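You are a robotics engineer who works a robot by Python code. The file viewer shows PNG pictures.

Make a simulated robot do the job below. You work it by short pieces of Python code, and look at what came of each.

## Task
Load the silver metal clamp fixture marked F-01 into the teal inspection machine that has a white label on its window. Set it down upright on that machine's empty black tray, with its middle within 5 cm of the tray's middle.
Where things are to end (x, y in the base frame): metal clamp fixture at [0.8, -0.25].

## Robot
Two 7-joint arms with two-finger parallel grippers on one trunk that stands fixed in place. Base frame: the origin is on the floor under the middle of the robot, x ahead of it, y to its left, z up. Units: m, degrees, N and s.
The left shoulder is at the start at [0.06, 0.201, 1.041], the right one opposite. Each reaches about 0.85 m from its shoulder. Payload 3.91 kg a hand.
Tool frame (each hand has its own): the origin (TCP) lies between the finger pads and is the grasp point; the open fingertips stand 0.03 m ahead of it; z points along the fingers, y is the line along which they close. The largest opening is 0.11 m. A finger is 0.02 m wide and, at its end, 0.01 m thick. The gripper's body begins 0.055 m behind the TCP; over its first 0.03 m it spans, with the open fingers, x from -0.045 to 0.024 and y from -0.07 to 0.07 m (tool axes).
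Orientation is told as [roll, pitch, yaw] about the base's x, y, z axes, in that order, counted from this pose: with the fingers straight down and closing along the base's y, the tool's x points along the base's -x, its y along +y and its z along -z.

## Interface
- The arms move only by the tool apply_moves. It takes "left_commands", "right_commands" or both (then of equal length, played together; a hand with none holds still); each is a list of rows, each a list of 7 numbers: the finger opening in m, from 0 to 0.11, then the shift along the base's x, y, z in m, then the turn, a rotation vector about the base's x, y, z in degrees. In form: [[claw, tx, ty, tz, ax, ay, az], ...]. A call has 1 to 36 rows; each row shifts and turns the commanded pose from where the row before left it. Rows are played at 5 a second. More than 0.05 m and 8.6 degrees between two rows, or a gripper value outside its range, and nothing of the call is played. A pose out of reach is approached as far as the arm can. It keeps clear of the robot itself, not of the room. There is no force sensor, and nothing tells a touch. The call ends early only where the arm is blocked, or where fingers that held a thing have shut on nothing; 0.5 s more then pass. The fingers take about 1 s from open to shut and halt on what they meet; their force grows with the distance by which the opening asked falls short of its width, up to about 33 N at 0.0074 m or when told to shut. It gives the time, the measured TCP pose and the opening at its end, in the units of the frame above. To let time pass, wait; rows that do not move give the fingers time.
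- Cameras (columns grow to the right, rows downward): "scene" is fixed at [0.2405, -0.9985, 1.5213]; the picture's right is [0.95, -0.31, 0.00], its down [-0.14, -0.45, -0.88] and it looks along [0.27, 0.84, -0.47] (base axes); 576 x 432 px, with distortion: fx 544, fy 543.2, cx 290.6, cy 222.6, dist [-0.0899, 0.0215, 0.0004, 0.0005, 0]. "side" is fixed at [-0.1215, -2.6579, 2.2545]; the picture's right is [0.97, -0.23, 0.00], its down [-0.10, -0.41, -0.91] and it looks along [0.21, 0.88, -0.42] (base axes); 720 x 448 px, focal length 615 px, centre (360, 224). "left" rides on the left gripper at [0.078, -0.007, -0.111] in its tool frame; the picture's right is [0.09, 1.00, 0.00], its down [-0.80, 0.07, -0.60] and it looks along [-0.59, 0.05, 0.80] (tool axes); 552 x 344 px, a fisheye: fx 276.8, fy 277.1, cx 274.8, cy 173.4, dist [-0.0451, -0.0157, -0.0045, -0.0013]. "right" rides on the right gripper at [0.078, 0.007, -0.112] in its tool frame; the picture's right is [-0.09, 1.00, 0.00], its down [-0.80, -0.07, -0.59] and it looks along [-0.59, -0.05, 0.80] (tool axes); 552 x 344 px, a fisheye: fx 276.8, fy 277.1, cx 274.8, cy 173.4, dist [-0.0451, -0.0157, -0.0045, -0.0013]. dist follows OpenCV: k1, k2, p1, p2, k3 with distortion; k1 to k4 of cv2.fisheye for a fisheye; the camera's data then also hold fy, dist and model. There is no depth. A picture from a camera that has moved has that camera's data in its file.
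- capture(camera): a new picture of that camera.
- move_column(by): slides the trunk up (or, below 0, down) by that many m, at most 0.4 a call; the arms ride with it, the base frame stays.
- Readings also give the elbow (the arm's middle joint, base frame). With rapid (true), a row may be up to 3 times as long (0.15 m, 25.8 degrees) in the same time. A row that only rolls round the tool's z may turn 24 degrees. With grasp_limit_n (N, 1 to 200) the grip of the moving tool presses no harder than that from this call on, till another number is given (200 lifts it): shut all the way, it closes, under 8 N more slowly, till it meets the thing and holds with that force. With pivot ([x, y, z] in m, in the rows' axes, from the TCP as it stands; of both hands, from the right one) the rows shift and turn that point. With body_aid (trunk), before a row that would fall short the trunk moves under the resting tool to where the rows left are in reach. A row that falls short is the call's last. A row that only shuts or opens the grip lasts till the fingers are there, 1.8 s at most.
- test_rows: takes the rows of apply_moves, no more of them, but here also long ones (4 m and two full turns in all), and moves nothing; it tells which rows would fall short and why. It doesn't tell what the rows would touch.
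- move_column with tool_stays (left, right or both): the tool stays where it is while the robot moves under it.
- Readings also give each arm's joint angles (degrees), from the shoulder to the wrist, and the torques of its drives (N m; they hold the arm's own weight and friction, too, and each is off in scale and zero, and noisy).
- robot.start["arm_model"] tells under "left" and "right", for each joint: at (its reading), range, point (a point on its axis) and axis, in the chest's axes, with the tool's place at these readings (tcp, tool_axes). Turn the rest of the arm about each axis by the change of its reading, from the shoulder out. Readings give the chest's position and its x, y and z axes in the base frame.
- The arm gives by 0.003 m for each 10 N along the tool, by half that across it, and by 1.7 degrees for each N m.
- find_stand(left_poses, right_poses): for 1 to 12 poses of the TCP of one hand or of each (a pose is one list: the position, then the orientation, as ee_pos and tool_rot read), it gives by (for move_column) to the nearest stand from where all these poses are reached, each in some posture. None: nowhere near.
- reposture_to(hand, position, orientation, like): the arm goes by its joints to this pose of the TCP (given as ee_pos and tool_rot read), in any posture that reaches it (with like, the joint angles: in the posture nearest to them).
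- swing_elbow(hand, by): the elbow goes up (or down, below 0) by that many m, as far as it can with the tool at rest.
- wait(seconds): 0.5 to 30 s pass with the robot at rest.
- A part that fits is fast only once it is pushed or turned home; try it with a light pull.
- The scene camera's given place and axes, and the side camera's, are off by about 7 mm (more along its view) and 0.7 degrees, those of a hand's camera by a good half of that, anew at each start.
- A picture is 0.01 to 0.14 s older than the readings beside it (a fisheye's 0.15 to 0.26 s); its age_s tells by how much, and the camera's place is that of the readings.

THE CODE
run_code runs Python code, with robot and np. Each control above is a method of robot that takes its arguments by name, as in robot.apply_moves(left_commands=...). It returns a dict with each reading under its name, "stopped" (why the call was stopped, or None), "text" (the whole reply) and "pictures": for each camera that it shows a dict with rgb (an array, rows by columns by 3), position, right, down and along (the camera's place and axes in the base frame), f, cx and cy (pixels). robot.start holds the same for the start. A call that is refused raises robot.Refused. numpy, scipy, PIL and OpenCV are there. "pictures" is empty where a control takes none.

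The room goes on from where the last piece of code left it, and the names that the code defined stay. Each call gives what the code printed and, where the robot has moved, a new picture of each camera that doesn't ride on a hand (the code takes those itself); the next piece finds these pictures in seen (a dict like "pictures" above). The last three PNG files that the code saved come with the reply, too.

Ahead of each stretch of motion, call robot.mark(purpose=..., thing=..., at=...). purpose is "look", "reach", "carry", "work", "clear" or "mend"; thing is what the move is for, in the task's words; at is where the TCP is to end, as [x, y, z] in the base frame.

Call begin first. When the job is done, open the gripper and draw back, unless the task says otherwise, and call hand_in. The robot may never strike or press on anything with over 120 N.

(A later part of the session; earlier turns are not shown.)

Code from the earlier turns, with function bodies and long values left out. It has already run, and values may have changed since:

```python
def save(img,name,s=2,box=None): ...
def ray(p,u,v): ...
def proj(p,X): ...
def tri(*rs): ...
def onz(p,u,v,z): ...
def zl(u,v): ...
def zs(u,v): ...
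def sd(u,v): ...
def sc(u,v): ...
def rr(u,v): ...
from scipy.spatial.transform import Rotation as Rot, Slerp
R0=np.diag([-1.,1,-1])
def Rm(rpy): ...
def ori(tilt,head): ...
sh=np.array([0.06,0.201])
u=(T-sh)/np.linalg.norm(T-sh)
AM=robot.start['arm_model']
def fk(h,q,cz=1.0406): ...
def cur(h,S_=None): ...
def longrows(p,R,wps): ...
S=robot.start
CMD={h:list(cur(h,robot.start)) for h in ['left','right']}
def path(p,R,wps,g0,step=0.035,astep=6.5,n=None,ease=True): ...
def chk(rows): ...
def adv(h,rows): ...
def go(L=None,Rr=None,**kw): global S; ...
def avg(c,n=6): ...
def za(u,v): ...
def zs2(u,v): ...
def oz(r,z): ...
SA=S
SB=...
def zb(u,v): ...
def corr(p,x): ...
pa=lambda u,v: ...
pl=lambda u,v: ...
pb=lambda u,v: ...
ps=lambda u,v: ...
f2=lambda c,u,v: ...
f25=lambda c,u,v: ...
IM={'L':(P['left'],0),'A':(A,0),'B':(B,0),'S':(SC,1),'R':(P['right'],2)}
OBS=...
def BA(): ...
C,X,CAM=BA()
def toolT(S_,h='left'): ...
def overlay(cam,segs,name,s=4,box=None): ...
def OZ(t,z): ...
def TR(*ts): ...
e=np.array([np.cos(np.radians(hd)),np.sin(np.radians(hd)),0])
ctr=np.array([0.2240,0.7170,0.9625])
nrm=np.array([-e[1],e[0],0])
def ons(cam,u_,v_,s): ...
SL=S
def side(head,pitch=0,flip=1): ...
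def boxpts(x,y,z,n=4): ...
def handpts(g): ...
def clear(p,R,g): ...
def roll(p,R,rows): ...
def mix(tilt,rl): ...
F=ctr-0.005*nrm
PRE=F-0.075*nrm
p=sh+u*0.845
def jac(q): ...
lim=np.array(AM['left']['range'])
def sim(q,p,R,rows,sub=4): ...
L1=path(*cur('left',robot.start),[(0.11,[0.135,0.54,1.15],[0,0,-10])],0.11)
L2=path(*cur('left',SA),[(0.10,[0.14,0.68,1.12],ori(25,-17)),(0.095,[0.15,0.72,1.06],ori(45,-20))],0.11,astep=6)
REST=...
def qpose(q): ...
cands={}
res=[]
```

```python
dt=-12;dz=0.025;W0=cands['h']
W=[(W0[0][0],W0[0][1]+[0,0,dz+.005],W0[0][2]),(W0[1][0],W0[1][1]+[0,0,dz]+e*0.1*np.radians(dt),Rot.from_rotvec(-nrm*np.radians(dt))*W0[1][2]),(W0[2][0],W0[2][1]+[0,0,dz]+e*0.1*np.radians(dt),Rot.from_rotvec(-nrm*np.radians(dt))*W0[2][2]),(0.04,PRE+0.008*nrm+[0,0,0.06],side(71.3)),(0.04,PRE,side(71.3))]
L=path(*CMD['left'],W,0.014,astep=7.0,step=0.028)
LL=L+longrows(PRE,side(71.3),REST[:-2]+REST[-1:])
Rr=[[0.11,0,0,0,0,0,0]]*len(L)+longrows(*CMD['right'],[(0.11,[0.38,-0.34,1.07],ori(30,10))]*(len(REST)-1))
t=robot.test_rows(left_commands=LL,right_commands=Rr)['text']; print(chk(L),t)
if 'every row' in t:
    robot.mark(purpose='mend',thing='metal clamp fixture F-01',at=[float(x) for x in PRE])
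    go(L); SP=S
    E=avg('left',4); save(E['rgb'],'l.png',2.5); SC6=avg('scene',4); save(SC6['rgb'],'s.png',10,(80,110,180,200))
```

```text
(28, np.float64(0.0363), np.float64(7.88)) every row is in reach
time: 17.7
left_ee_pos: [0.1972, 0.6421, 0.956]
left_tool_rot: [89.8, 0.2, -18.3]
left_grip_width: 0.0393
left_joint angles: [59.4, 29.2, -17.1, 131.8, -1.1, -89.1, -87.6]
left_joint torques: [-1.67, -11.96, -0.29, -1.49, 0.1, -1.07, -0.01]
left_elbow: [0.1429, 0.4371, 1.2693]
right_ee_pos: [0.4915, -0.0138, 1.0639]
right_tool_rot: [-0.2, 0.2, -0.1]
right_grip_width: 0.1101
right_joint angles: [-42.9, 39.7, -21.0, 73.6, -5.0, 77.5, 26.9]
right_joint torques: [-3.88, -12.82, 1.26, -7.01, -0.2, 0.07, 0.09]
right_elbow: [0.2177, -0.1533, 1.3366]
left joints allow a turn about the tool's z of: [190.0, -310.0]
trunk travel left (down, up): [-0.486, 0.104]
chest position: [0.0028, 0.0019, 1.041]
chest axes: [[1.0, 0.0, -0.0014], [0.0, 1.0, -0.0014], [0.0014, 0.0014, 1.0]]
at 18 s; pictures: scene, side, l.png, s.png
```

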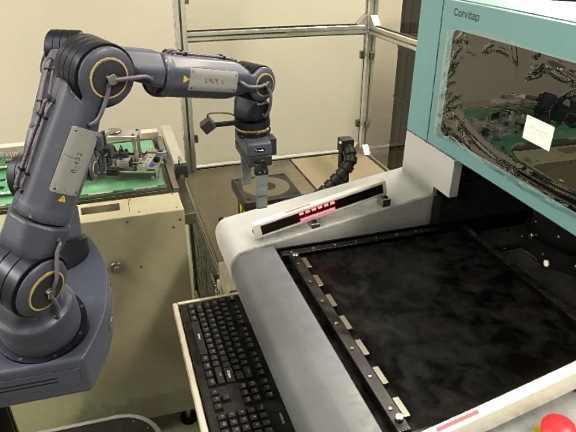

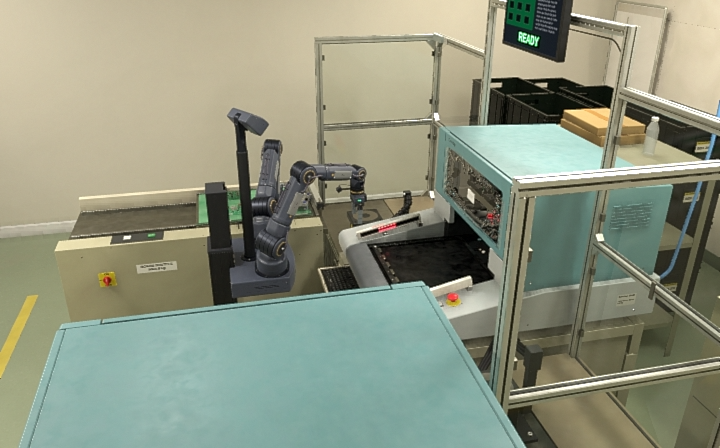

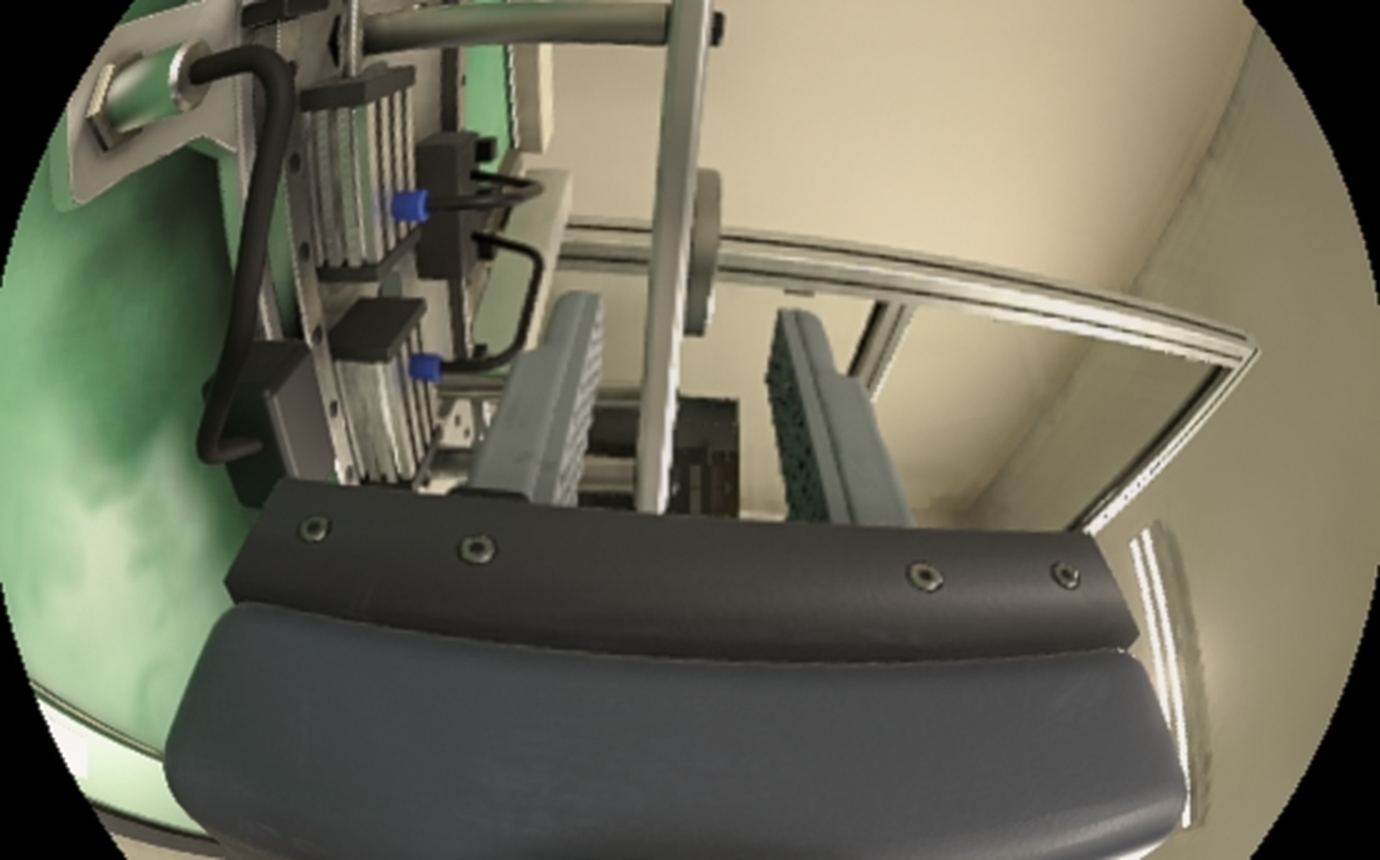

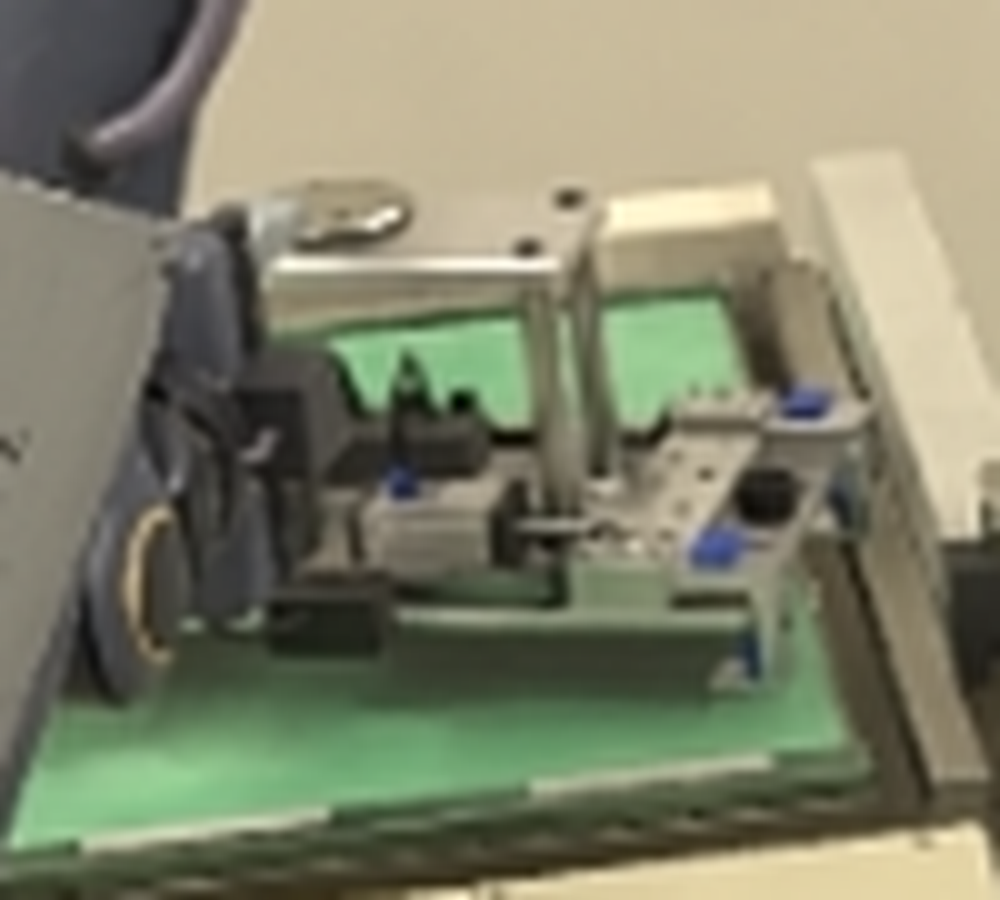

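```python
C0=C[0].copy(); C0[0]+=0.0028
cE=corr(E,C0); p,R=toolT(SP)
def onn(cam,u_,v_,n):
    o,d=ray(cam,u_/2.5-.5,v_/2.5-.5); Xp=o+d*(n-(o-ctr)@nrm)/(d@nrm); return round(float((Xp-ctr)@e),4),round(float(Xp[2]),4)
tn=(p-ctr)@nrm
print('tcp',(p-ctr)@e,tn,p[2])
for n,uv,nn in [('plate bottom',(650,280),-.031),('plate top',(685,283),-.031),('disc top a',(721,170),0),('disc top b',(708,335),0),('lower tip',(601,293),tn+.028),('upper tip',(779,309),tn+.028),('bolt',(718,28),-.0235),('post',(640,23),-.0235),('tube1',(544,186),0),('tube2',(544,262),0),('cable',(297,80),-.085),('box',(305,345),-.075),('fit',(410,205),-.04),('fit',(425,366),-.04)]:
    print(n,onn(cE,*uv,nn))
```

```text
tcp -0.0013713224487264493 -0.07953847795087365 0.956
plate bottom (-0.0033, 0.9462)
plate top (-0.0033, 0.9554)
disc top a (-0.0272, 0.9634)
disc top b (0.0283, 0.9658)
lower tip (-0.0083, 0.9354)
upper tip (-0.0083, 0.9774)
bolt (-0.0711, 0.9567)
post (-0.0707, 0.9379)
tube1 (-0.0182, 0.9117)
tube2 (0.0069, 0.9121)
cable (-0.066, 0.8799)
box (-0.0035, 0.8682)
fit (-0.0249, 0.8844)
fit (0.0228, 0.8847)
at 18 s; pictures: none, as the robot has not moved
```

```python
F=ctr-0.006*nrm-0.0005*e; F[2]=0.9562
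L=path(*CMD['left'],[(0.04,F,side(71.2))],0.04,n=7)
t=robot.test_rows(left_commands=L)['text']; print(chk(L),t)
robot.mark(purpose='reach',thing='metal clamp fixture F-01',at=[float(x) for x in F])
go(L); SF=S
E2=avg('left',3); save(E2['rgb'],'l.png',2.5)
if np.linalg.norm(np.array(S['left_ee_pos'])-F)<0.003 and not S['stopped']:
    print('reached')
```

```text
(7, np.float64(0.0142), np.float64(0.02)) every row is in reach
time: 19.4
left_ee_pos: [0.2211, 0.7111, 0.9555]
left_tool_rot: [89.7, 0.2, -18.4]
left_grip_width: 0.0393
left_joint angles: [59.1, 31.4, -17.7, 117.3, -0.7, -76.7, -86.7]
left_joint torques: [-1.54, -13.11, -0.48, -2.2, 0.05, -1.09, -0.02]
left_elbow: [0.1536, 0.4422, 1.2612]
right_ee_pos: [0.4915, -0.0137, 1.0639]
right_tool_rot: [-0.2, 0.2, -0.1]
right_grip_width: 0.1101
right_joint angles: [-42.9, 39.7, -21.0, 73.6, -5.0, 77.5, 26.9]
right_joint torques: [-3.84, -12.84, 1.26, -6.8, -0.2, 0.04, 0.15]
right_elbow: [0.2177, -0.1533, 1.3366]
left joints allow a turn about the tool's z of: [190.0, -360.0]
trunk travel left (down, up): [-0.486, 0.104]
chest position: [0.0029, 0.002, 1.041]
chest axes: [[1.0, 0.0, -0.0015], [0.0, 1.0, -0.0016], [0.0015, 0.0016, 1.0]]
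reached
at 19 s; pictures: scene, side, l.png
```

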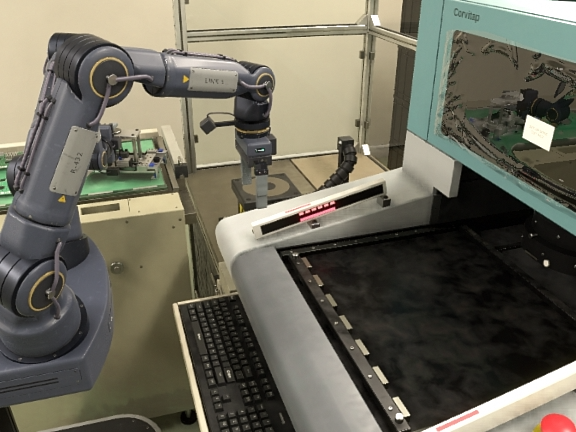

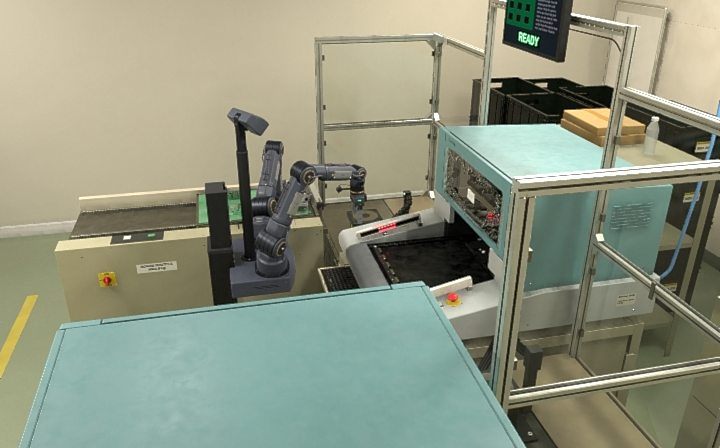

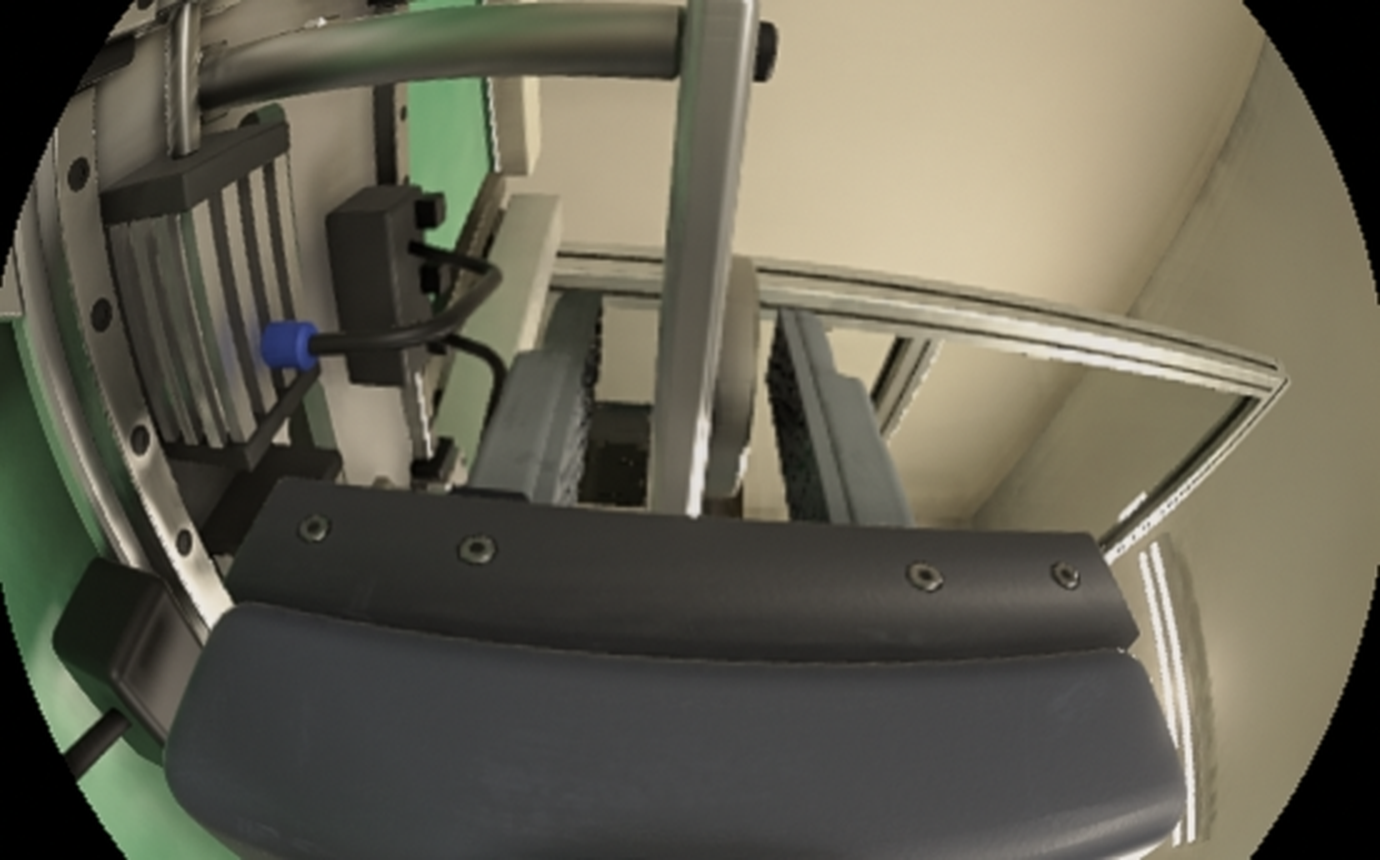

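```python
go([[0.0,0,0,0.0005,0,0,0],[0.0,0,0,0,0,0,0],[0.0,0,0,0,0,0,0]]); SF2=S
E3=avg('left',3)
if 0.012<S['left_grip_width']<0.025:
    L=path(*CMD['left'],[(0.0,F+[0,0,0.032],side(71.2))],0.0,n=6)
    robot.mark(purpose='carry',thing='metal clamp fixture F-01',at=[float(x) for x in F+[0,0,0.032]])
    go(L); SL2=S
    E4=avg('left',3); save(np.concatenate([E3['rgb'],E4['rgb']],0),'l.png',2); SC7=avg('scene',3); save(SC7['rgb'],'s.png',10,(80,100,180,190))
    _,_,J=jac(S['left_joint angles']); print(J[2].round(3),np.array(S['left_joint torques'])-SF['left_joint torques'])
```

```text
time: 20.6
left_ee_pos: [0.2209, 0.7101, 0.9578]
left_tool_rot: [90.2, -0.3, -18.5]
left_grip_width: 0.0179
left_joint angles: [59.1, 31.3, -17.6, 117.2, -0.6, -77.0, -86.4]
left_joint torques: [-1.39, -10.09, -0.4, -1.21, -0.06, 0.3, -0.21]
left_elbow: [0.1475, 0.4415, 1.2639]
right_ee_pos: [0.4914, -0.014, 1.0638]
right_tool_rot: [-0.2, 0.2, -0.1]
right_grip_width: 0.1101
right_joint angles: [-42.9, 39.8, -21.0, 73.5, -5.0, 77.5, 26.9]
right_joint torques: [-4.06, -12.8, 1.31, -7.03, -0.2, 0.02, 0.11]
right_elbow: [0.2188, -0.1525, 1.3341]
left joints allow a turn about the tool's z of: [190.0, -360.0]
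trunk travel left (down, up): [-0.486, 0.104]
chest position: [0.0012, 0.0006, 1.0411]
chest axes: [[1.0, 0.0, -0.0012], [0.0, 1.0, -0.0008], [0.0012, 0.0008, 1.0]]
time: 23.0
left_ee_pos: [0.2217, 0.7115, 0.9854]
left_tool_rot: [89.8, 0.1, -18.4]
left_grip_width: 0.0179
left_joint angles: [57.6, 25.2, -18.5, 119.0, -1.3, -72.5, -87.6]
left_joint torques: [-3.05, -23.75, -0.49, -10.35, 0.18, -5.94, -0.13]
left_elbow: [0.1374, 0.4218, 1.2866]
right_ee_pos: [0.4916, -0.0139, 1.0623]
right_tool_rot: [-0.2, 0.2, -0.1]
right_grip_width: 0.1101
right_joint angles: [-42.8, 39.4, -21.0, 73.8, -5.0, 77.5, 26.8]
right_joint torques: [-4.02, -13.15, 1.37, -6.99, -0.19, -0.01, 0.14]
right_elbow: [0.2194, -0.1558, 1.3362]
left joints allow a turn about the tool's z of: [200.0, -330.0]
trunk travel left (down, up): [-0.486, 0.104]
chest position: [0.0019, 0.0031, 1.0418]
chest axes: [[1.0, 0.0, -0.002], [0.0, 1.0, -0.0032], [0.002, 0.0032, 1.0]]
[-0.055 -0.508 -0.012 -0.3    0.008 -0.205  0.   ] [ -1.51 -10.64  -0.01  -8.15   0.13  -4.85  -0.11]
at 23 s; pictures: scene, side, l.png, s.png
```

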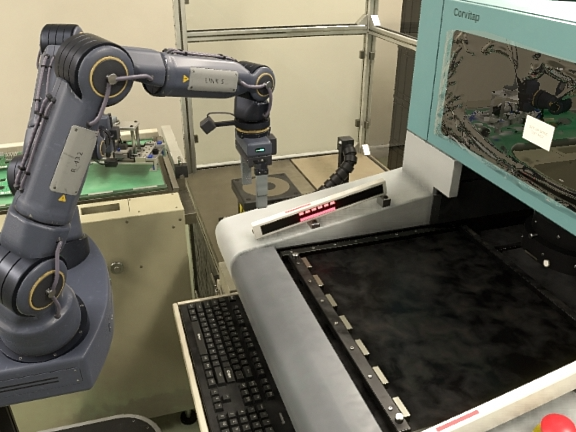

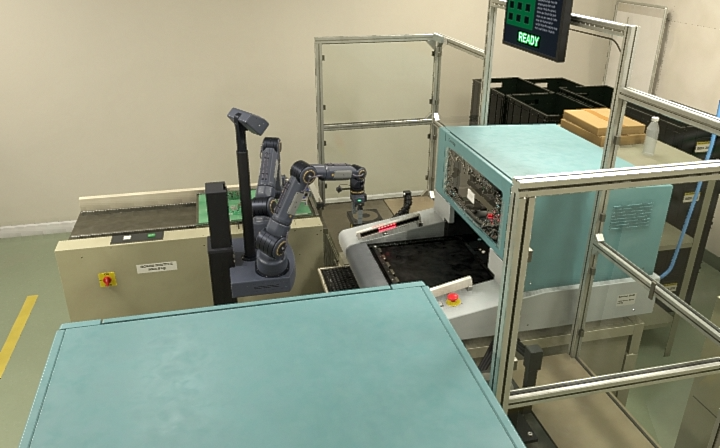

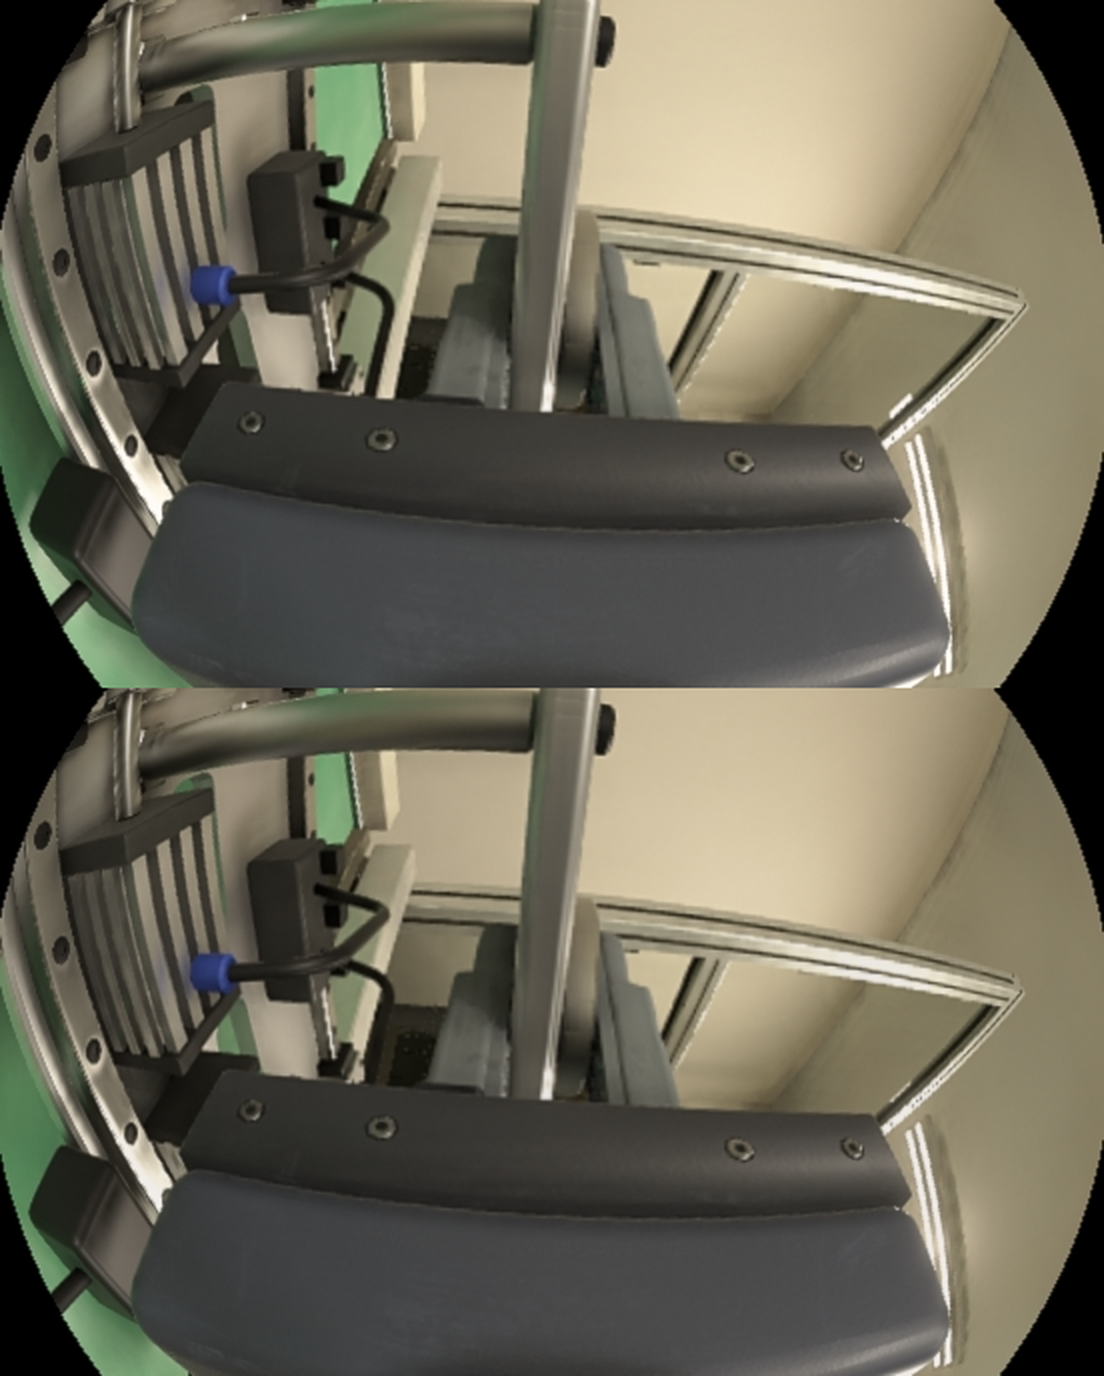

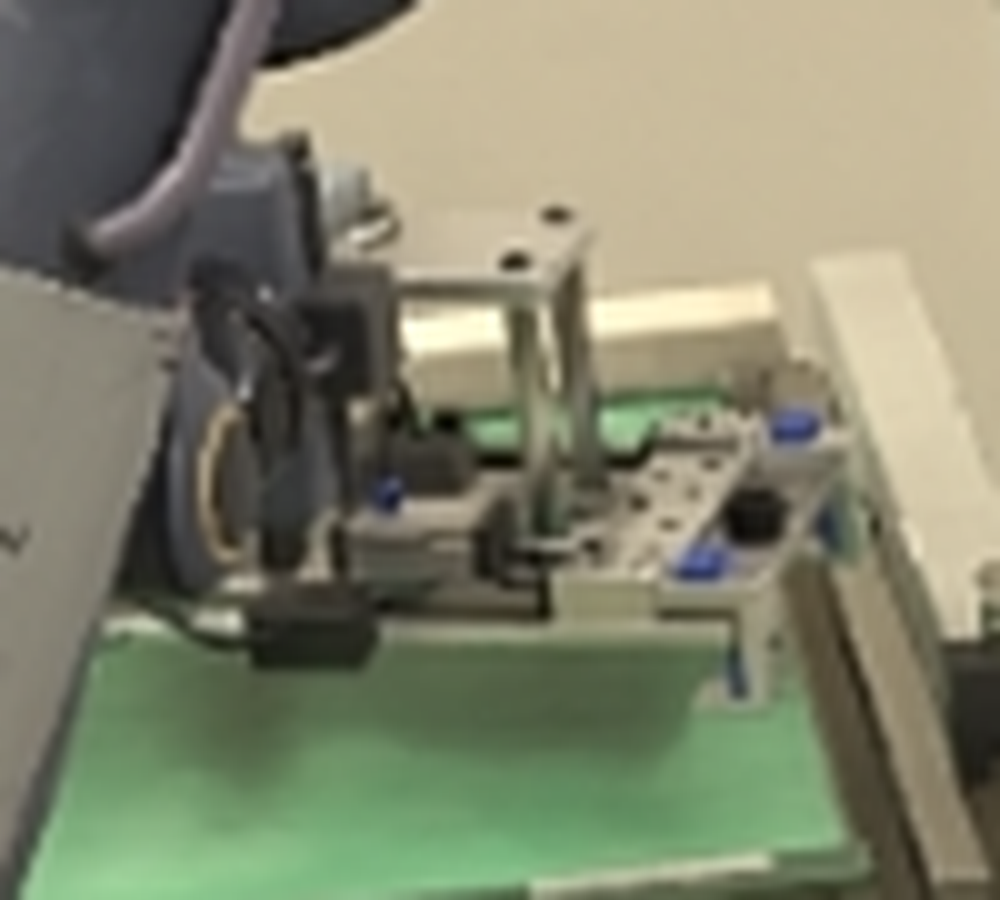

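```python
def rel(Xp): return np.array([(Xp-ctr)@e,(Xp-ctr)@nrm]).round(4)
print('tab',[rel(OZ(pa(*q),0.861)) for q in [(200,160),(165,262)]],'ends',[rel(OZ(pa(*q),0.878)) for q in [(488,30),(918,270),(110,1005)]],rel(OZ(pl(570,893),0.878)))
sh2=sh+[0.001,0.001]
ang=np.degrees(np.arctan2(u[1],u[0]))
pT=sh+u*0.835
WC=[(0,[0.235,0.715,1.03],side(70)),(0,[0.34,0.705,1.08],side(60)),(0,[0.53,0.57,1.12],side(38)),(0,[0.655,0.29,1.155],side(8)),(0,[0.67,0.05,1.155],side(-14)),(0,[0.71,-0.16,1.125],side(-28)),(0,[pT[0],pT[1],1.02],side(ang))]
L=path(*CMD['left'],WC,0.0,n=36)
RP=[0.37,-0.37,1.07]
Rr=path(*CMD['right'],[(0.11,RP,ori(35,15))],0.11,n=14); Rr+=[[0.11,0,0,0,0,0,0]]*(36-len(Rr))
print(chk(L),chk(Rr),robot.test_rows(left_commands=L,right_commands=Rr)['text'])
Q=sim(S['left_joint angles'],*CMD['left'],L)
print(np.c_[Q.round(0),np.array([fk('left',q)[2][3] for q in Q]).round(2),np.array([x[0] for x in roll(*CMD['left'],L)]).round(3)][1::2])
for D in (0.848,0.852,0.855):
    p=sh+u*D
    LL=longrows(*CMD['left'],WC+[(0,[p[0],p[1],0.985],side(ang)),(0,[p[0],p[1],0.97],side(ang))])
    print(D,robot.test_rows(left_commands=LL,right_commands=longrows(*CMD['right'],[(0.11,RP,ori(35,15))]*len(LL)))['text'])
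```

```text
tab [array([-0.0858, -0.1277]), array([-0.0572, -0.1281])] ends [array([-0.1465, -0.0747]), array([-0.1456,  0.0698]), array([ 0.1491, -0.0765])] [0.1476 0.0716]
(36, np.float64(0.0418), np.float64(3.77)) (36, np.float64(0.0308), np.float64(3.13)) every row is in reach
[[  55.      19.     -18.     117.      -2.     -65.     -90.       0.12     0.4      1.31     0.234    0.715    1.029]
 [  50.      15.     -15.     113.      -1.     -56.     -94.       0.12     0.38     1.32     0.298    0.71     1.067]
 [  45.      16.     -12.     108.      -1.     -50.     -97.       0.12     0.37     1.32     0.37     0.697    1.088]
 [  39.      16.      -9.     105.       1.     -47.    -102.       0.13     0.37     1.32     0.437    0.659    1.102]
 [  33.      18.      -6.     104.       4.     -45.    -106.       0.14     0.36     1.33     0.498    0.606    1.113]
 [  28.      18.      -3.     104.       4.     -43.    -109.       0.15     0.36     1.33     0.544    0.551    1.124]
 [  23.      19.      -0.     103.       5.     -41.    -112.       0.16     0.35     1.33     0.585    0.488    1.135]
 [  17.      21.       3.     102.       7.     -40.    -116.       0.17     0.34     1.33     0.62     0.416    1.146]
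 [  12.      23.       5.     101.       9.     -39.    -119.       0.19     0.33     1.32     0.645    0.342    1.153]
 [   7.      25.       8.     101.       9.     -39.    -121.       0.2      0.32     1.32     0.657    0.268    1.155]
 [   2.      28.      11.     101.       9.     -39.    -122.       0.22     0.31     1.32     0.662    0.192    1.155]
 [  -3.      32.      13.      99.      10.     -38.    -124.       0.24     0.29     1.31     0.665    0.115    1.155]
 [  -9.      37.      14.      94.      12.     -37.    -127.       0.26     0.26     1.3      0.671    0.039    1.155]
 [ -15.      45.      15.      86.      13.     -35.    -129.       0.29     0.23     1.29     0.682   -0.042    1.149]
 [ -20.      54.      16.      74.      13.     -31.    -131.       0.32     0.18     1.26     0.697   -0.119    1.137]
 [ -23.      64.      16.      61.      11.     -27.    -132.       0.34     0.14     1.22     0.718   -0.176    1.116]
 [ -23.      79.      19.      43.       4.     -21.    -129.       0.36     0.1      1.15     0.751   -0.217    1.06 ]
 [ -24.      90.      22.      28.      -5.     -16.    -125.       0.37     0.07     1.09     0.773   -0.234    1.02 ]]
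0.848 every row is in reach
0.852 every row is in reach
0.855 left hand would fall short: row 9 (row 9: joint 4 at its end (1 is at the shoulder); short by 0.015 m and 0.0 degrees; no clear posture reaches the last pose from here; with body_aid the robot looks for a place from which the rows are in reach)
at 23 s; pictures: scene, side
```

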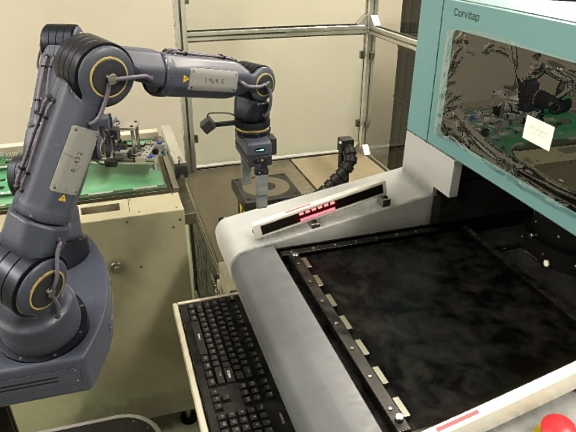

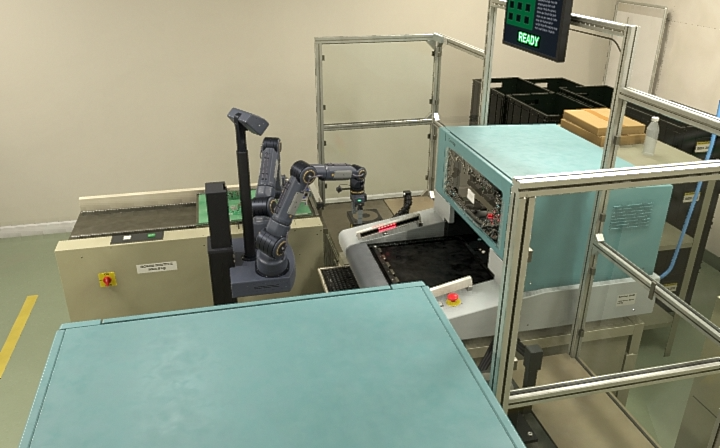

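```python
robot.mark(purpose='carry',thing='metal clamp fixture F-01',at=[float(pT[0]),float(pT[1]),1.02])
go(L,Rr); ST=S
H1=avg('left',3); HR=avg('right',4); SC8=avg('scene',4)
g=lambda im,k=0.6:(im/255)**k*255
save(g(H1['rgb']),'l.png',2); save(g(HR['rgb']),'r.png',2.5); save(g(SC8['rgb']),'s.png',2.5)
```

```text
time: 31.5
left_ee_pos: [0.7743, -0.2341, 1.0166]
left_tool_rot: [89.4, 0.1, -121.4]
left_grip_width: 0.0179
left_joint angles: [-24.0, 88.1, 20.5, 30.8, -3.2, -17.1, -125.3]
left_joint torques: [-12.25, -38.08, 5.59, -15.61, -1.3, -4.87, -0.03]
left_elbow: [0.3694, 0.0792, 1.0973]
right_ee_pos: [0.368, -0.3722, 1.0682]
right_tool_rot: [0.1, -34.8, 14.8]
right_grip_width: 0.1101
right_joint angles: [-32.3, -23.2, -46.6, 117.3, -21.6, 44.9, -27.4]
right_joint torques: [-0.64, 3.89, 4.81, -6.29, 0.07, -0.45, 0.16]
right_elbow: [-0.0531, -0.3748, 1.3082]
left joints allow a turn about the tool's z of: [210.0, -360.0]
right joints allow a turn about the tool's z of: [230.0, -180.0]
trunk travel left (down, up): [-0.486, 0.104]
chest position: [0.0044, -0.0018, 1.0406]
chest axes: [[1.0, 0.0, -0.0038], [0.0, 1.0, 0.002], [0.0038, -0.002, 1.0]]
at 31 s; pictures: scene, side, l.png, r.png, s.png
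```

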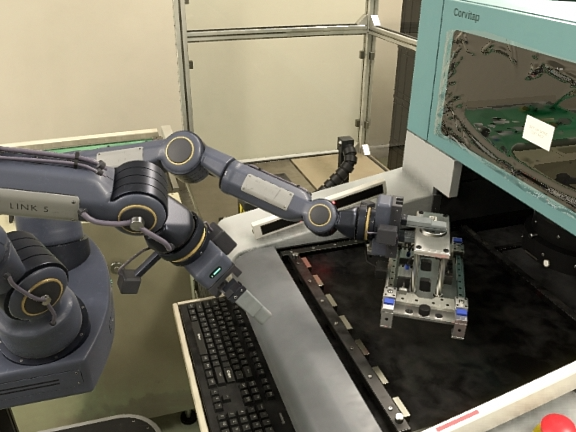

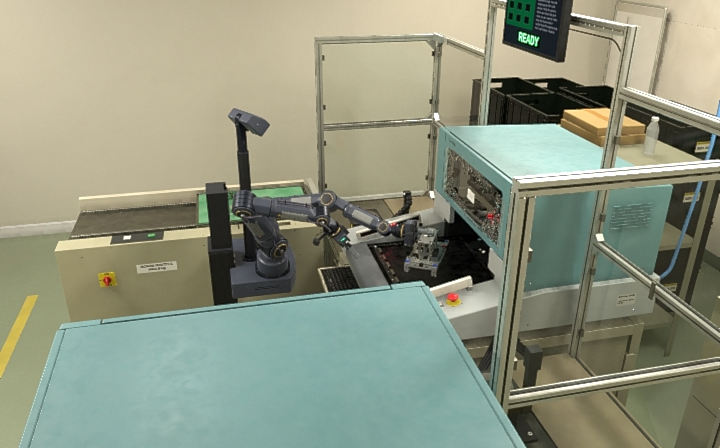

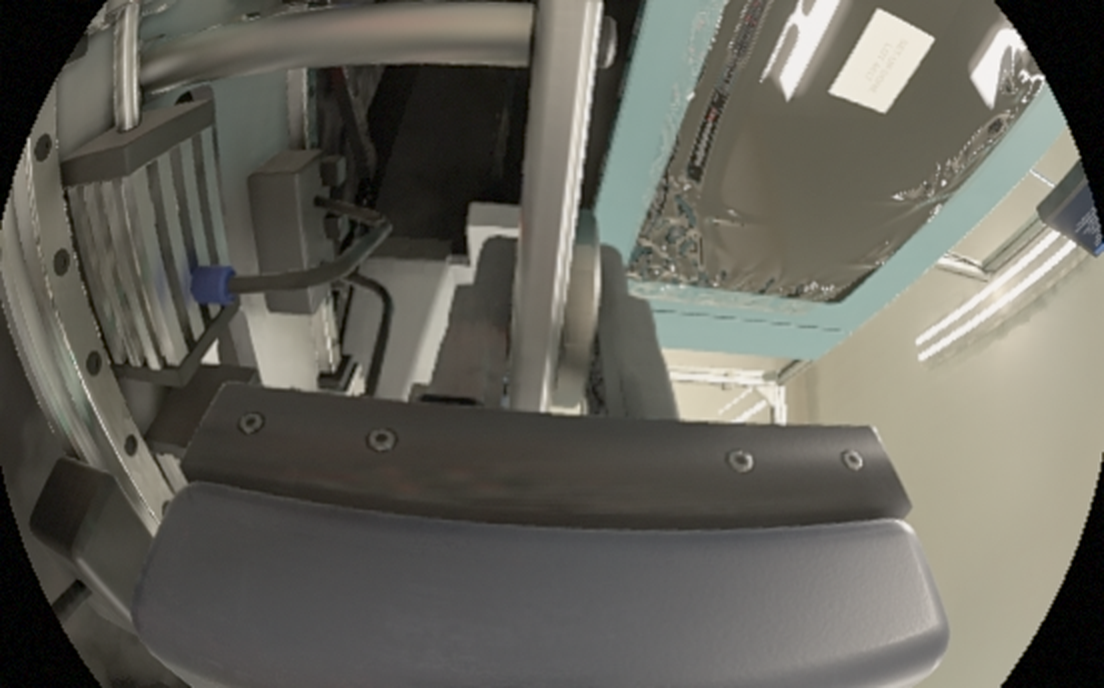

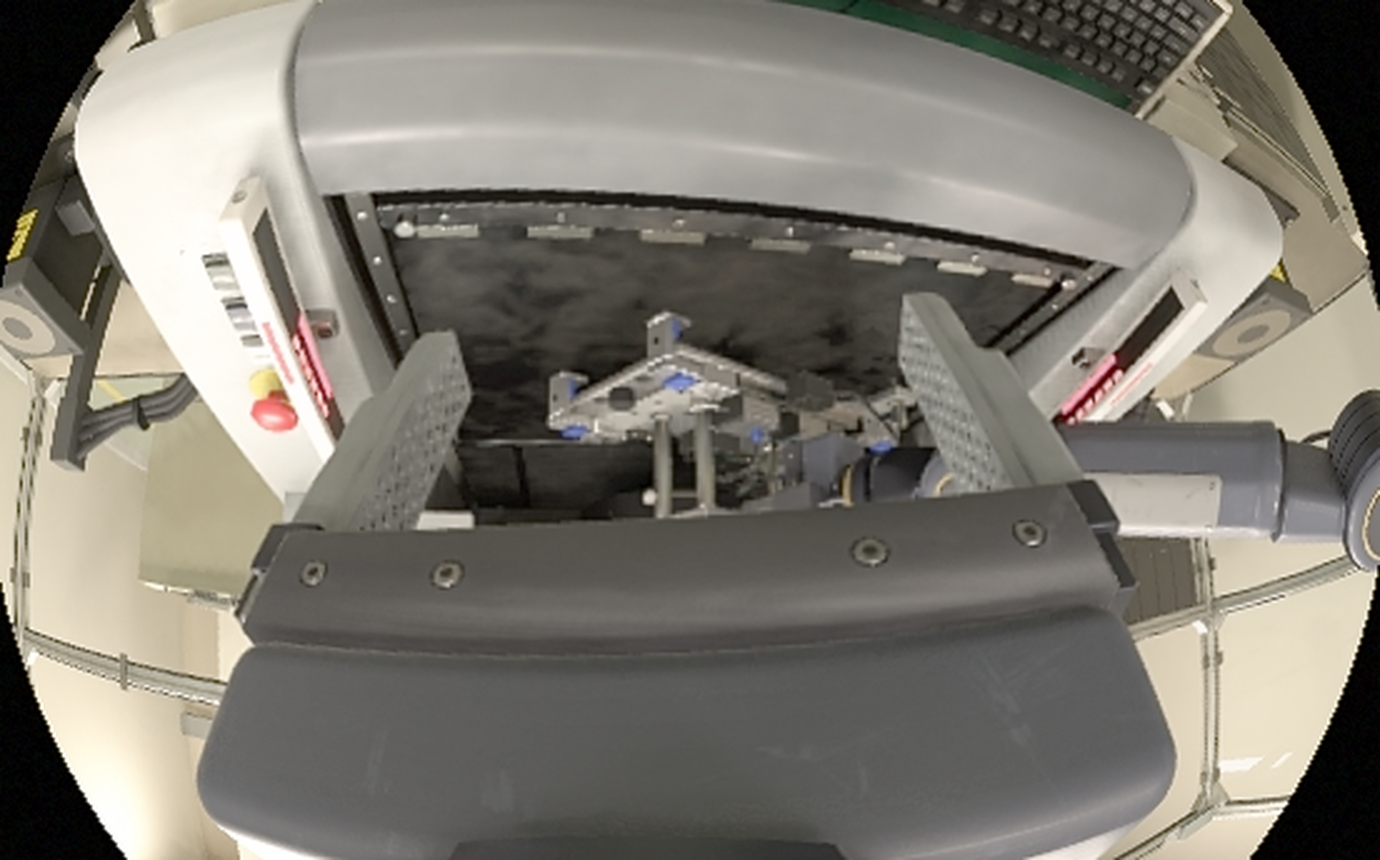

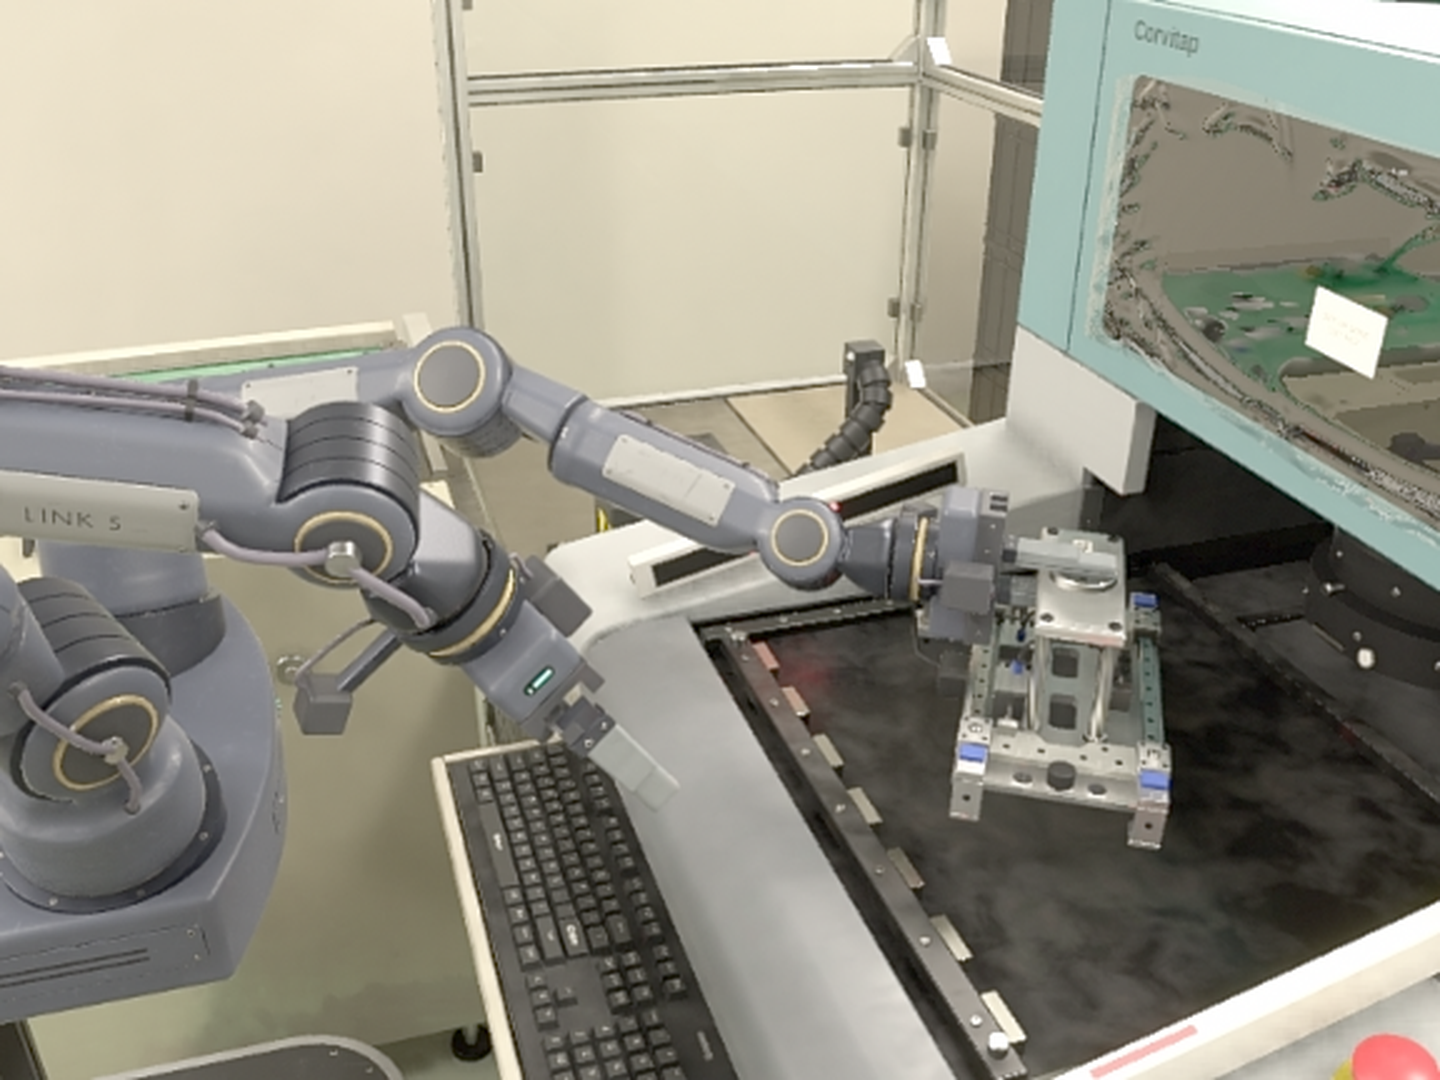

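```python
IM['H']=(HR,2); IM['S8']=(SC8,1)
OBS['tknob'].append(f25('H',1068,285)); OBS['clip1'].append(f25('H',1030,280)); OBS['clip2'].append(f25('H',962,268)); OBS['clip4'].append(f25('H',780,245)); OBS['clip5'].append(f25('H',673,237)); OBS['clip6'].append(f25('H',560,232)); OBS['clip7'].append(f25('H',447,231))
OBS['tknob2']=[f25('H',404,229),f25('S8',997,1042)]
OBS['bl1']=[f25('H',679,382),f25('S8',972,751)];OBS['bl2']=[f25('H',575,432),f25('S8',1155,778)];OBS['kn']=[f25('H',622,401),f25('S8',1061,772)]
OBS['foot1']=[f25('H',668,312),f25('S8',949,817)];OBS['foot2']=[f25('H',551,376),f25('S8',1160,849)]
OBS['kbd'].append(f25('H',1230,8)); OBS['estop']=[f25('H',273,413),f25('S8',1393,1065)]; OBS['pin']=[f25('H',649,497),f25('S8',1366,658)]
C,X,CAM=BA()
def projN(p,Xs):
    return np.array([proj(p,x) for x in Xs])
from scipy.ndimage import map_coordinates, gaussian_filter
def ortho(cam,xs,ys,z):
    gx,gy=np.meshgrid(xs,ys); uv=projN(cam,np.c_[gx.ravel(),gy.ravel(),np.full(gx.size,z)])
    im=map_coordinates(np.asarray(cam['rgb'],float).mean(2),[uv[:,1],uv[:,0]],order=1).reshape(gx.shape)
    im=gaussian_filter(im,0.8)-gaussian_filter(im,5); return im/im.std()
xs=np.arange(0.64,0.72,0.003); ys=np.arange(-0.46,-0.1,0.003)
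print([(round(z,3),round(float((ortho(CAM['H'],xs,ys,z)*ortho(CAM['S'],xs,ys,z)).mean()),2)) for z in np.arange(0.825,0.865,0.003).tolist()])
print([OZ(f2('S',*q),0.855) for q in [(925,458),(1150,645),(1040,555)]])
```

```text
[[-4.7   2.83 -4.12 -0.66  0.58 -0.41]
 [ 9.27  6.64  5.06  0.03  0.4  -0.56]
 [ 3.17  3.82 -3.73 -0.29  0.28 -0.18]]
h1 [0.1502 0.7149 0.9616] [2.3 3.  1.8] [0.3, 0.2]
h2 [0.1661 0.7608 0.9615] [2.6 3.  1.8] [0.5, 0.3]
h3 [0.2807 0.6695 0.9651] [2.3 3.2 1.7] [0.2, 0.1, 0.1]
h4 [0.2969 0.7148 0.9646] [2.4 3.1 1.8] [0.4, 0.3, 0.1]
d1 [0.207  0.7207 0.9694] [2.4 3.  1.7] [0.2, 0.1]
d2 [0.2109 0.7027 0.9691] [2.3 3.  1.7] [0.1, 0.1]
d3 [0.2276 0.6968 0.9696] [2.3 3.  1.7] [0.1, 0.1]
d4 [0.2415 0.7087 0.9695] [2.4 3.  1.8] [0.2, 0.1]
d5 [0.2384 0.7264 0.9694] [2.4 3.  1.7] [0.0, 0.0]
d6 [0.2207 0.7324 0.9694] [2.4 3.  1.7] [0.0, 0.0]
blue [0.325  0.6122 0.8814] [2.2 3.2 1.8] [0.8, 0.4, 0.2, 0.1]
blue2 [0.3672 0.732  0.8821] [2.9 7.2 4.5] [0.2, 0.4]
knob [0.3448 0.6698 0.8767] [2.4 3.3 2.3] [0.5, 0.7, 0.4]
fit1 [0.2341 0.6707 0.8908] [2.3 3.2 1.8] [0.9, 0.5, 0.4, 0.3]
fit2 [0.1889 0.6843 0.8924] [2.4 3.2 2.5] [0.5, 0.5, 0.1]
scr1 [0.3669 0.3486 0.8531] [1.9 3.3 2. ] [0.3, 2.4, 0.9, 0.3]
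scr2 [0.3657 0.4375 0.8568] [1.9 3.3 1.9] [0.6, 0.7, 0.3, 0.8]
tknob [0.5935 0.0058 0.8646] [1.9 3.2 2.9] [0.1, 0.5, 0.6]
clip1 [ 0.6127 -0.0188  0.8549] [2.  3.2 2.9] [0.1, 0.4, 0.5]
clip2 [ 0.6123 -0.0934  0.8551] [2.1 3.3 2.7] [0.2, 0.4, 0.5]
clip4 [ 0.6136 -0.2433  0.8542] [2.4 3.4 2.5] [0.1, 0.1, 0.2]
clip5 [ 0.615  -0.3179  0.8531] [2.5 3.4 2.4] [0.1, 0.2, 0.3]
clip6 [ 0.6146 -0.3936  0.8536] [2.7 3.3 2.5] [0.0, 0.3, 0.3]
clip7 [ 0.6148 -0.4692  0.8539] [2.8 3.3 2.5] [0.2, 0.1, 0.2]
kbd [0.3162 0.096  0.7192] [2.2 3.3 2.2] [0.6, 1.3, 1.0, 0.6]
tknob2 [ 0.5954 -0.495   0.865 ] [2.9 3.3 2.6] [0.6, 0.5]
bl1 [ 0.6632 -0.3086  0.9395] [3.  3.5 2.8] [0.3, 0.3]
bl2 [ 0.7725 -0.3746  0.9386] [3.5 3.5 3.1] [0.1, 0.1]
kn [ 0.7174 -0.3416  0.9326] [3.2 3.5 2.9] [0.2, 0.2]
foot1 [ 0.6453 -0.3181  0.894 ] [3.  3.5 2.9] [0.7, 0.8]
foot2 [ 0.7728 -0.3948  0.8901] [3.6 3.5 3.2] [0.5, 0.4]
estop [ 0.757  -0.6346  0.933 ] [3.8 3.4 3.3] [1.1, 0.6]
pin [ 1.0472 -0.2748  0.9259] [5.7 4.3 4.3] [0.1, 0.1]
[(0.825, 0.06), (0.828, 0.03), (0.831, 0.02), (0.834, 0.08), (0.837, 0.2), (0.84, 0.48), (0.843, 0.64), (0.846, 0.4), (0.849, 0.2), (0.852, 0.08), (0.855, -0.0), (0.858, -0.04), (0.861, -0.04), (0.864, -0.03)]
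[array([1.0474, 0.0149, 0.855 ]), array([ 1.0449, -0.3857,  0.855 ]), array([ 1.0435, -0.2177,  0.855 ])]
at 31 s; pictures: none, as the robot has not moved
```

```python
u2=np.array([0.80,-0.248])-sh; u2/=np.linalg.norm(u2)
pF=sh+u2*0.850
L=path(*CMD['left'],[(0,[pF[0],pF[1],0.980],side(ang,0.3))],0.0,n=5)+[[0,0,0,-0.003,0,0,0]]*3+[[0,0,0,-0.002,0,0,0]]
t=robot.test_rows(left_commands=L+[[0,0,0,-0.003,0,0,0]]*2)['text']; print(pF,chk(L),t)
if 'every row' in t:
    robot.mark(purpose='carry',thing='metal clamp fixture F-01',at=[float(pF[0]),float(pF[1]),0.968])
    go(L)
    HR2=avg('right',3); save(g(HR2['rgb']),'r.png',5,(180,90,400,220))
```

```text
[ 0.78669383 -0.23992639] (9, np.float64(0.0134), np.float64(0.09)) every row is in reach
time: 33.9
left_ee_pos: [0.7894, -0.2401, 0.9674]
left_tool_rot: [89.7, -0.1, -121.2]
left_grip_width: 0.0179
left_joint angles: [-25.5, 101.2, 23.7, 11.2, -21.8, -11.2, -110.4]
left_joint torques: [-12.61, -38.54, 2.24, -14.96, -0.49, -5.53, -0.09]
left_elbow: [0.3581, 0.0458, 1.029]
right_ee_pos: [0.3683, -0.372, 1.0687]
right_tool_rot: [0.1, -34.8, 14.9]
right_grip_width: 0.1101
right_joint angles: [-32.3, -23.2, -46.5, 117.3, -21.6, 44.9, -27.3]
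right_joint torques: [0.05, 3.4, 4.05, -6.21, 0.02, -0.53, 0.14]
right_elbow: [-0.0531, -0.3748, 1.3082]
left joints allow a turn about the tool's z of: [130.0, -330.0]
trunk travel left (down, up): [-0.486, 0.104]
chest position: [0.0044, -0.0019, 1.0406]
chest axes: [[1.0, 0.0, -0.0038], [0.0, 1.0, 0.0021], [0.0038, -0.0021, 1.0]]
at 34 s; pictures: scene, side, r.png
```

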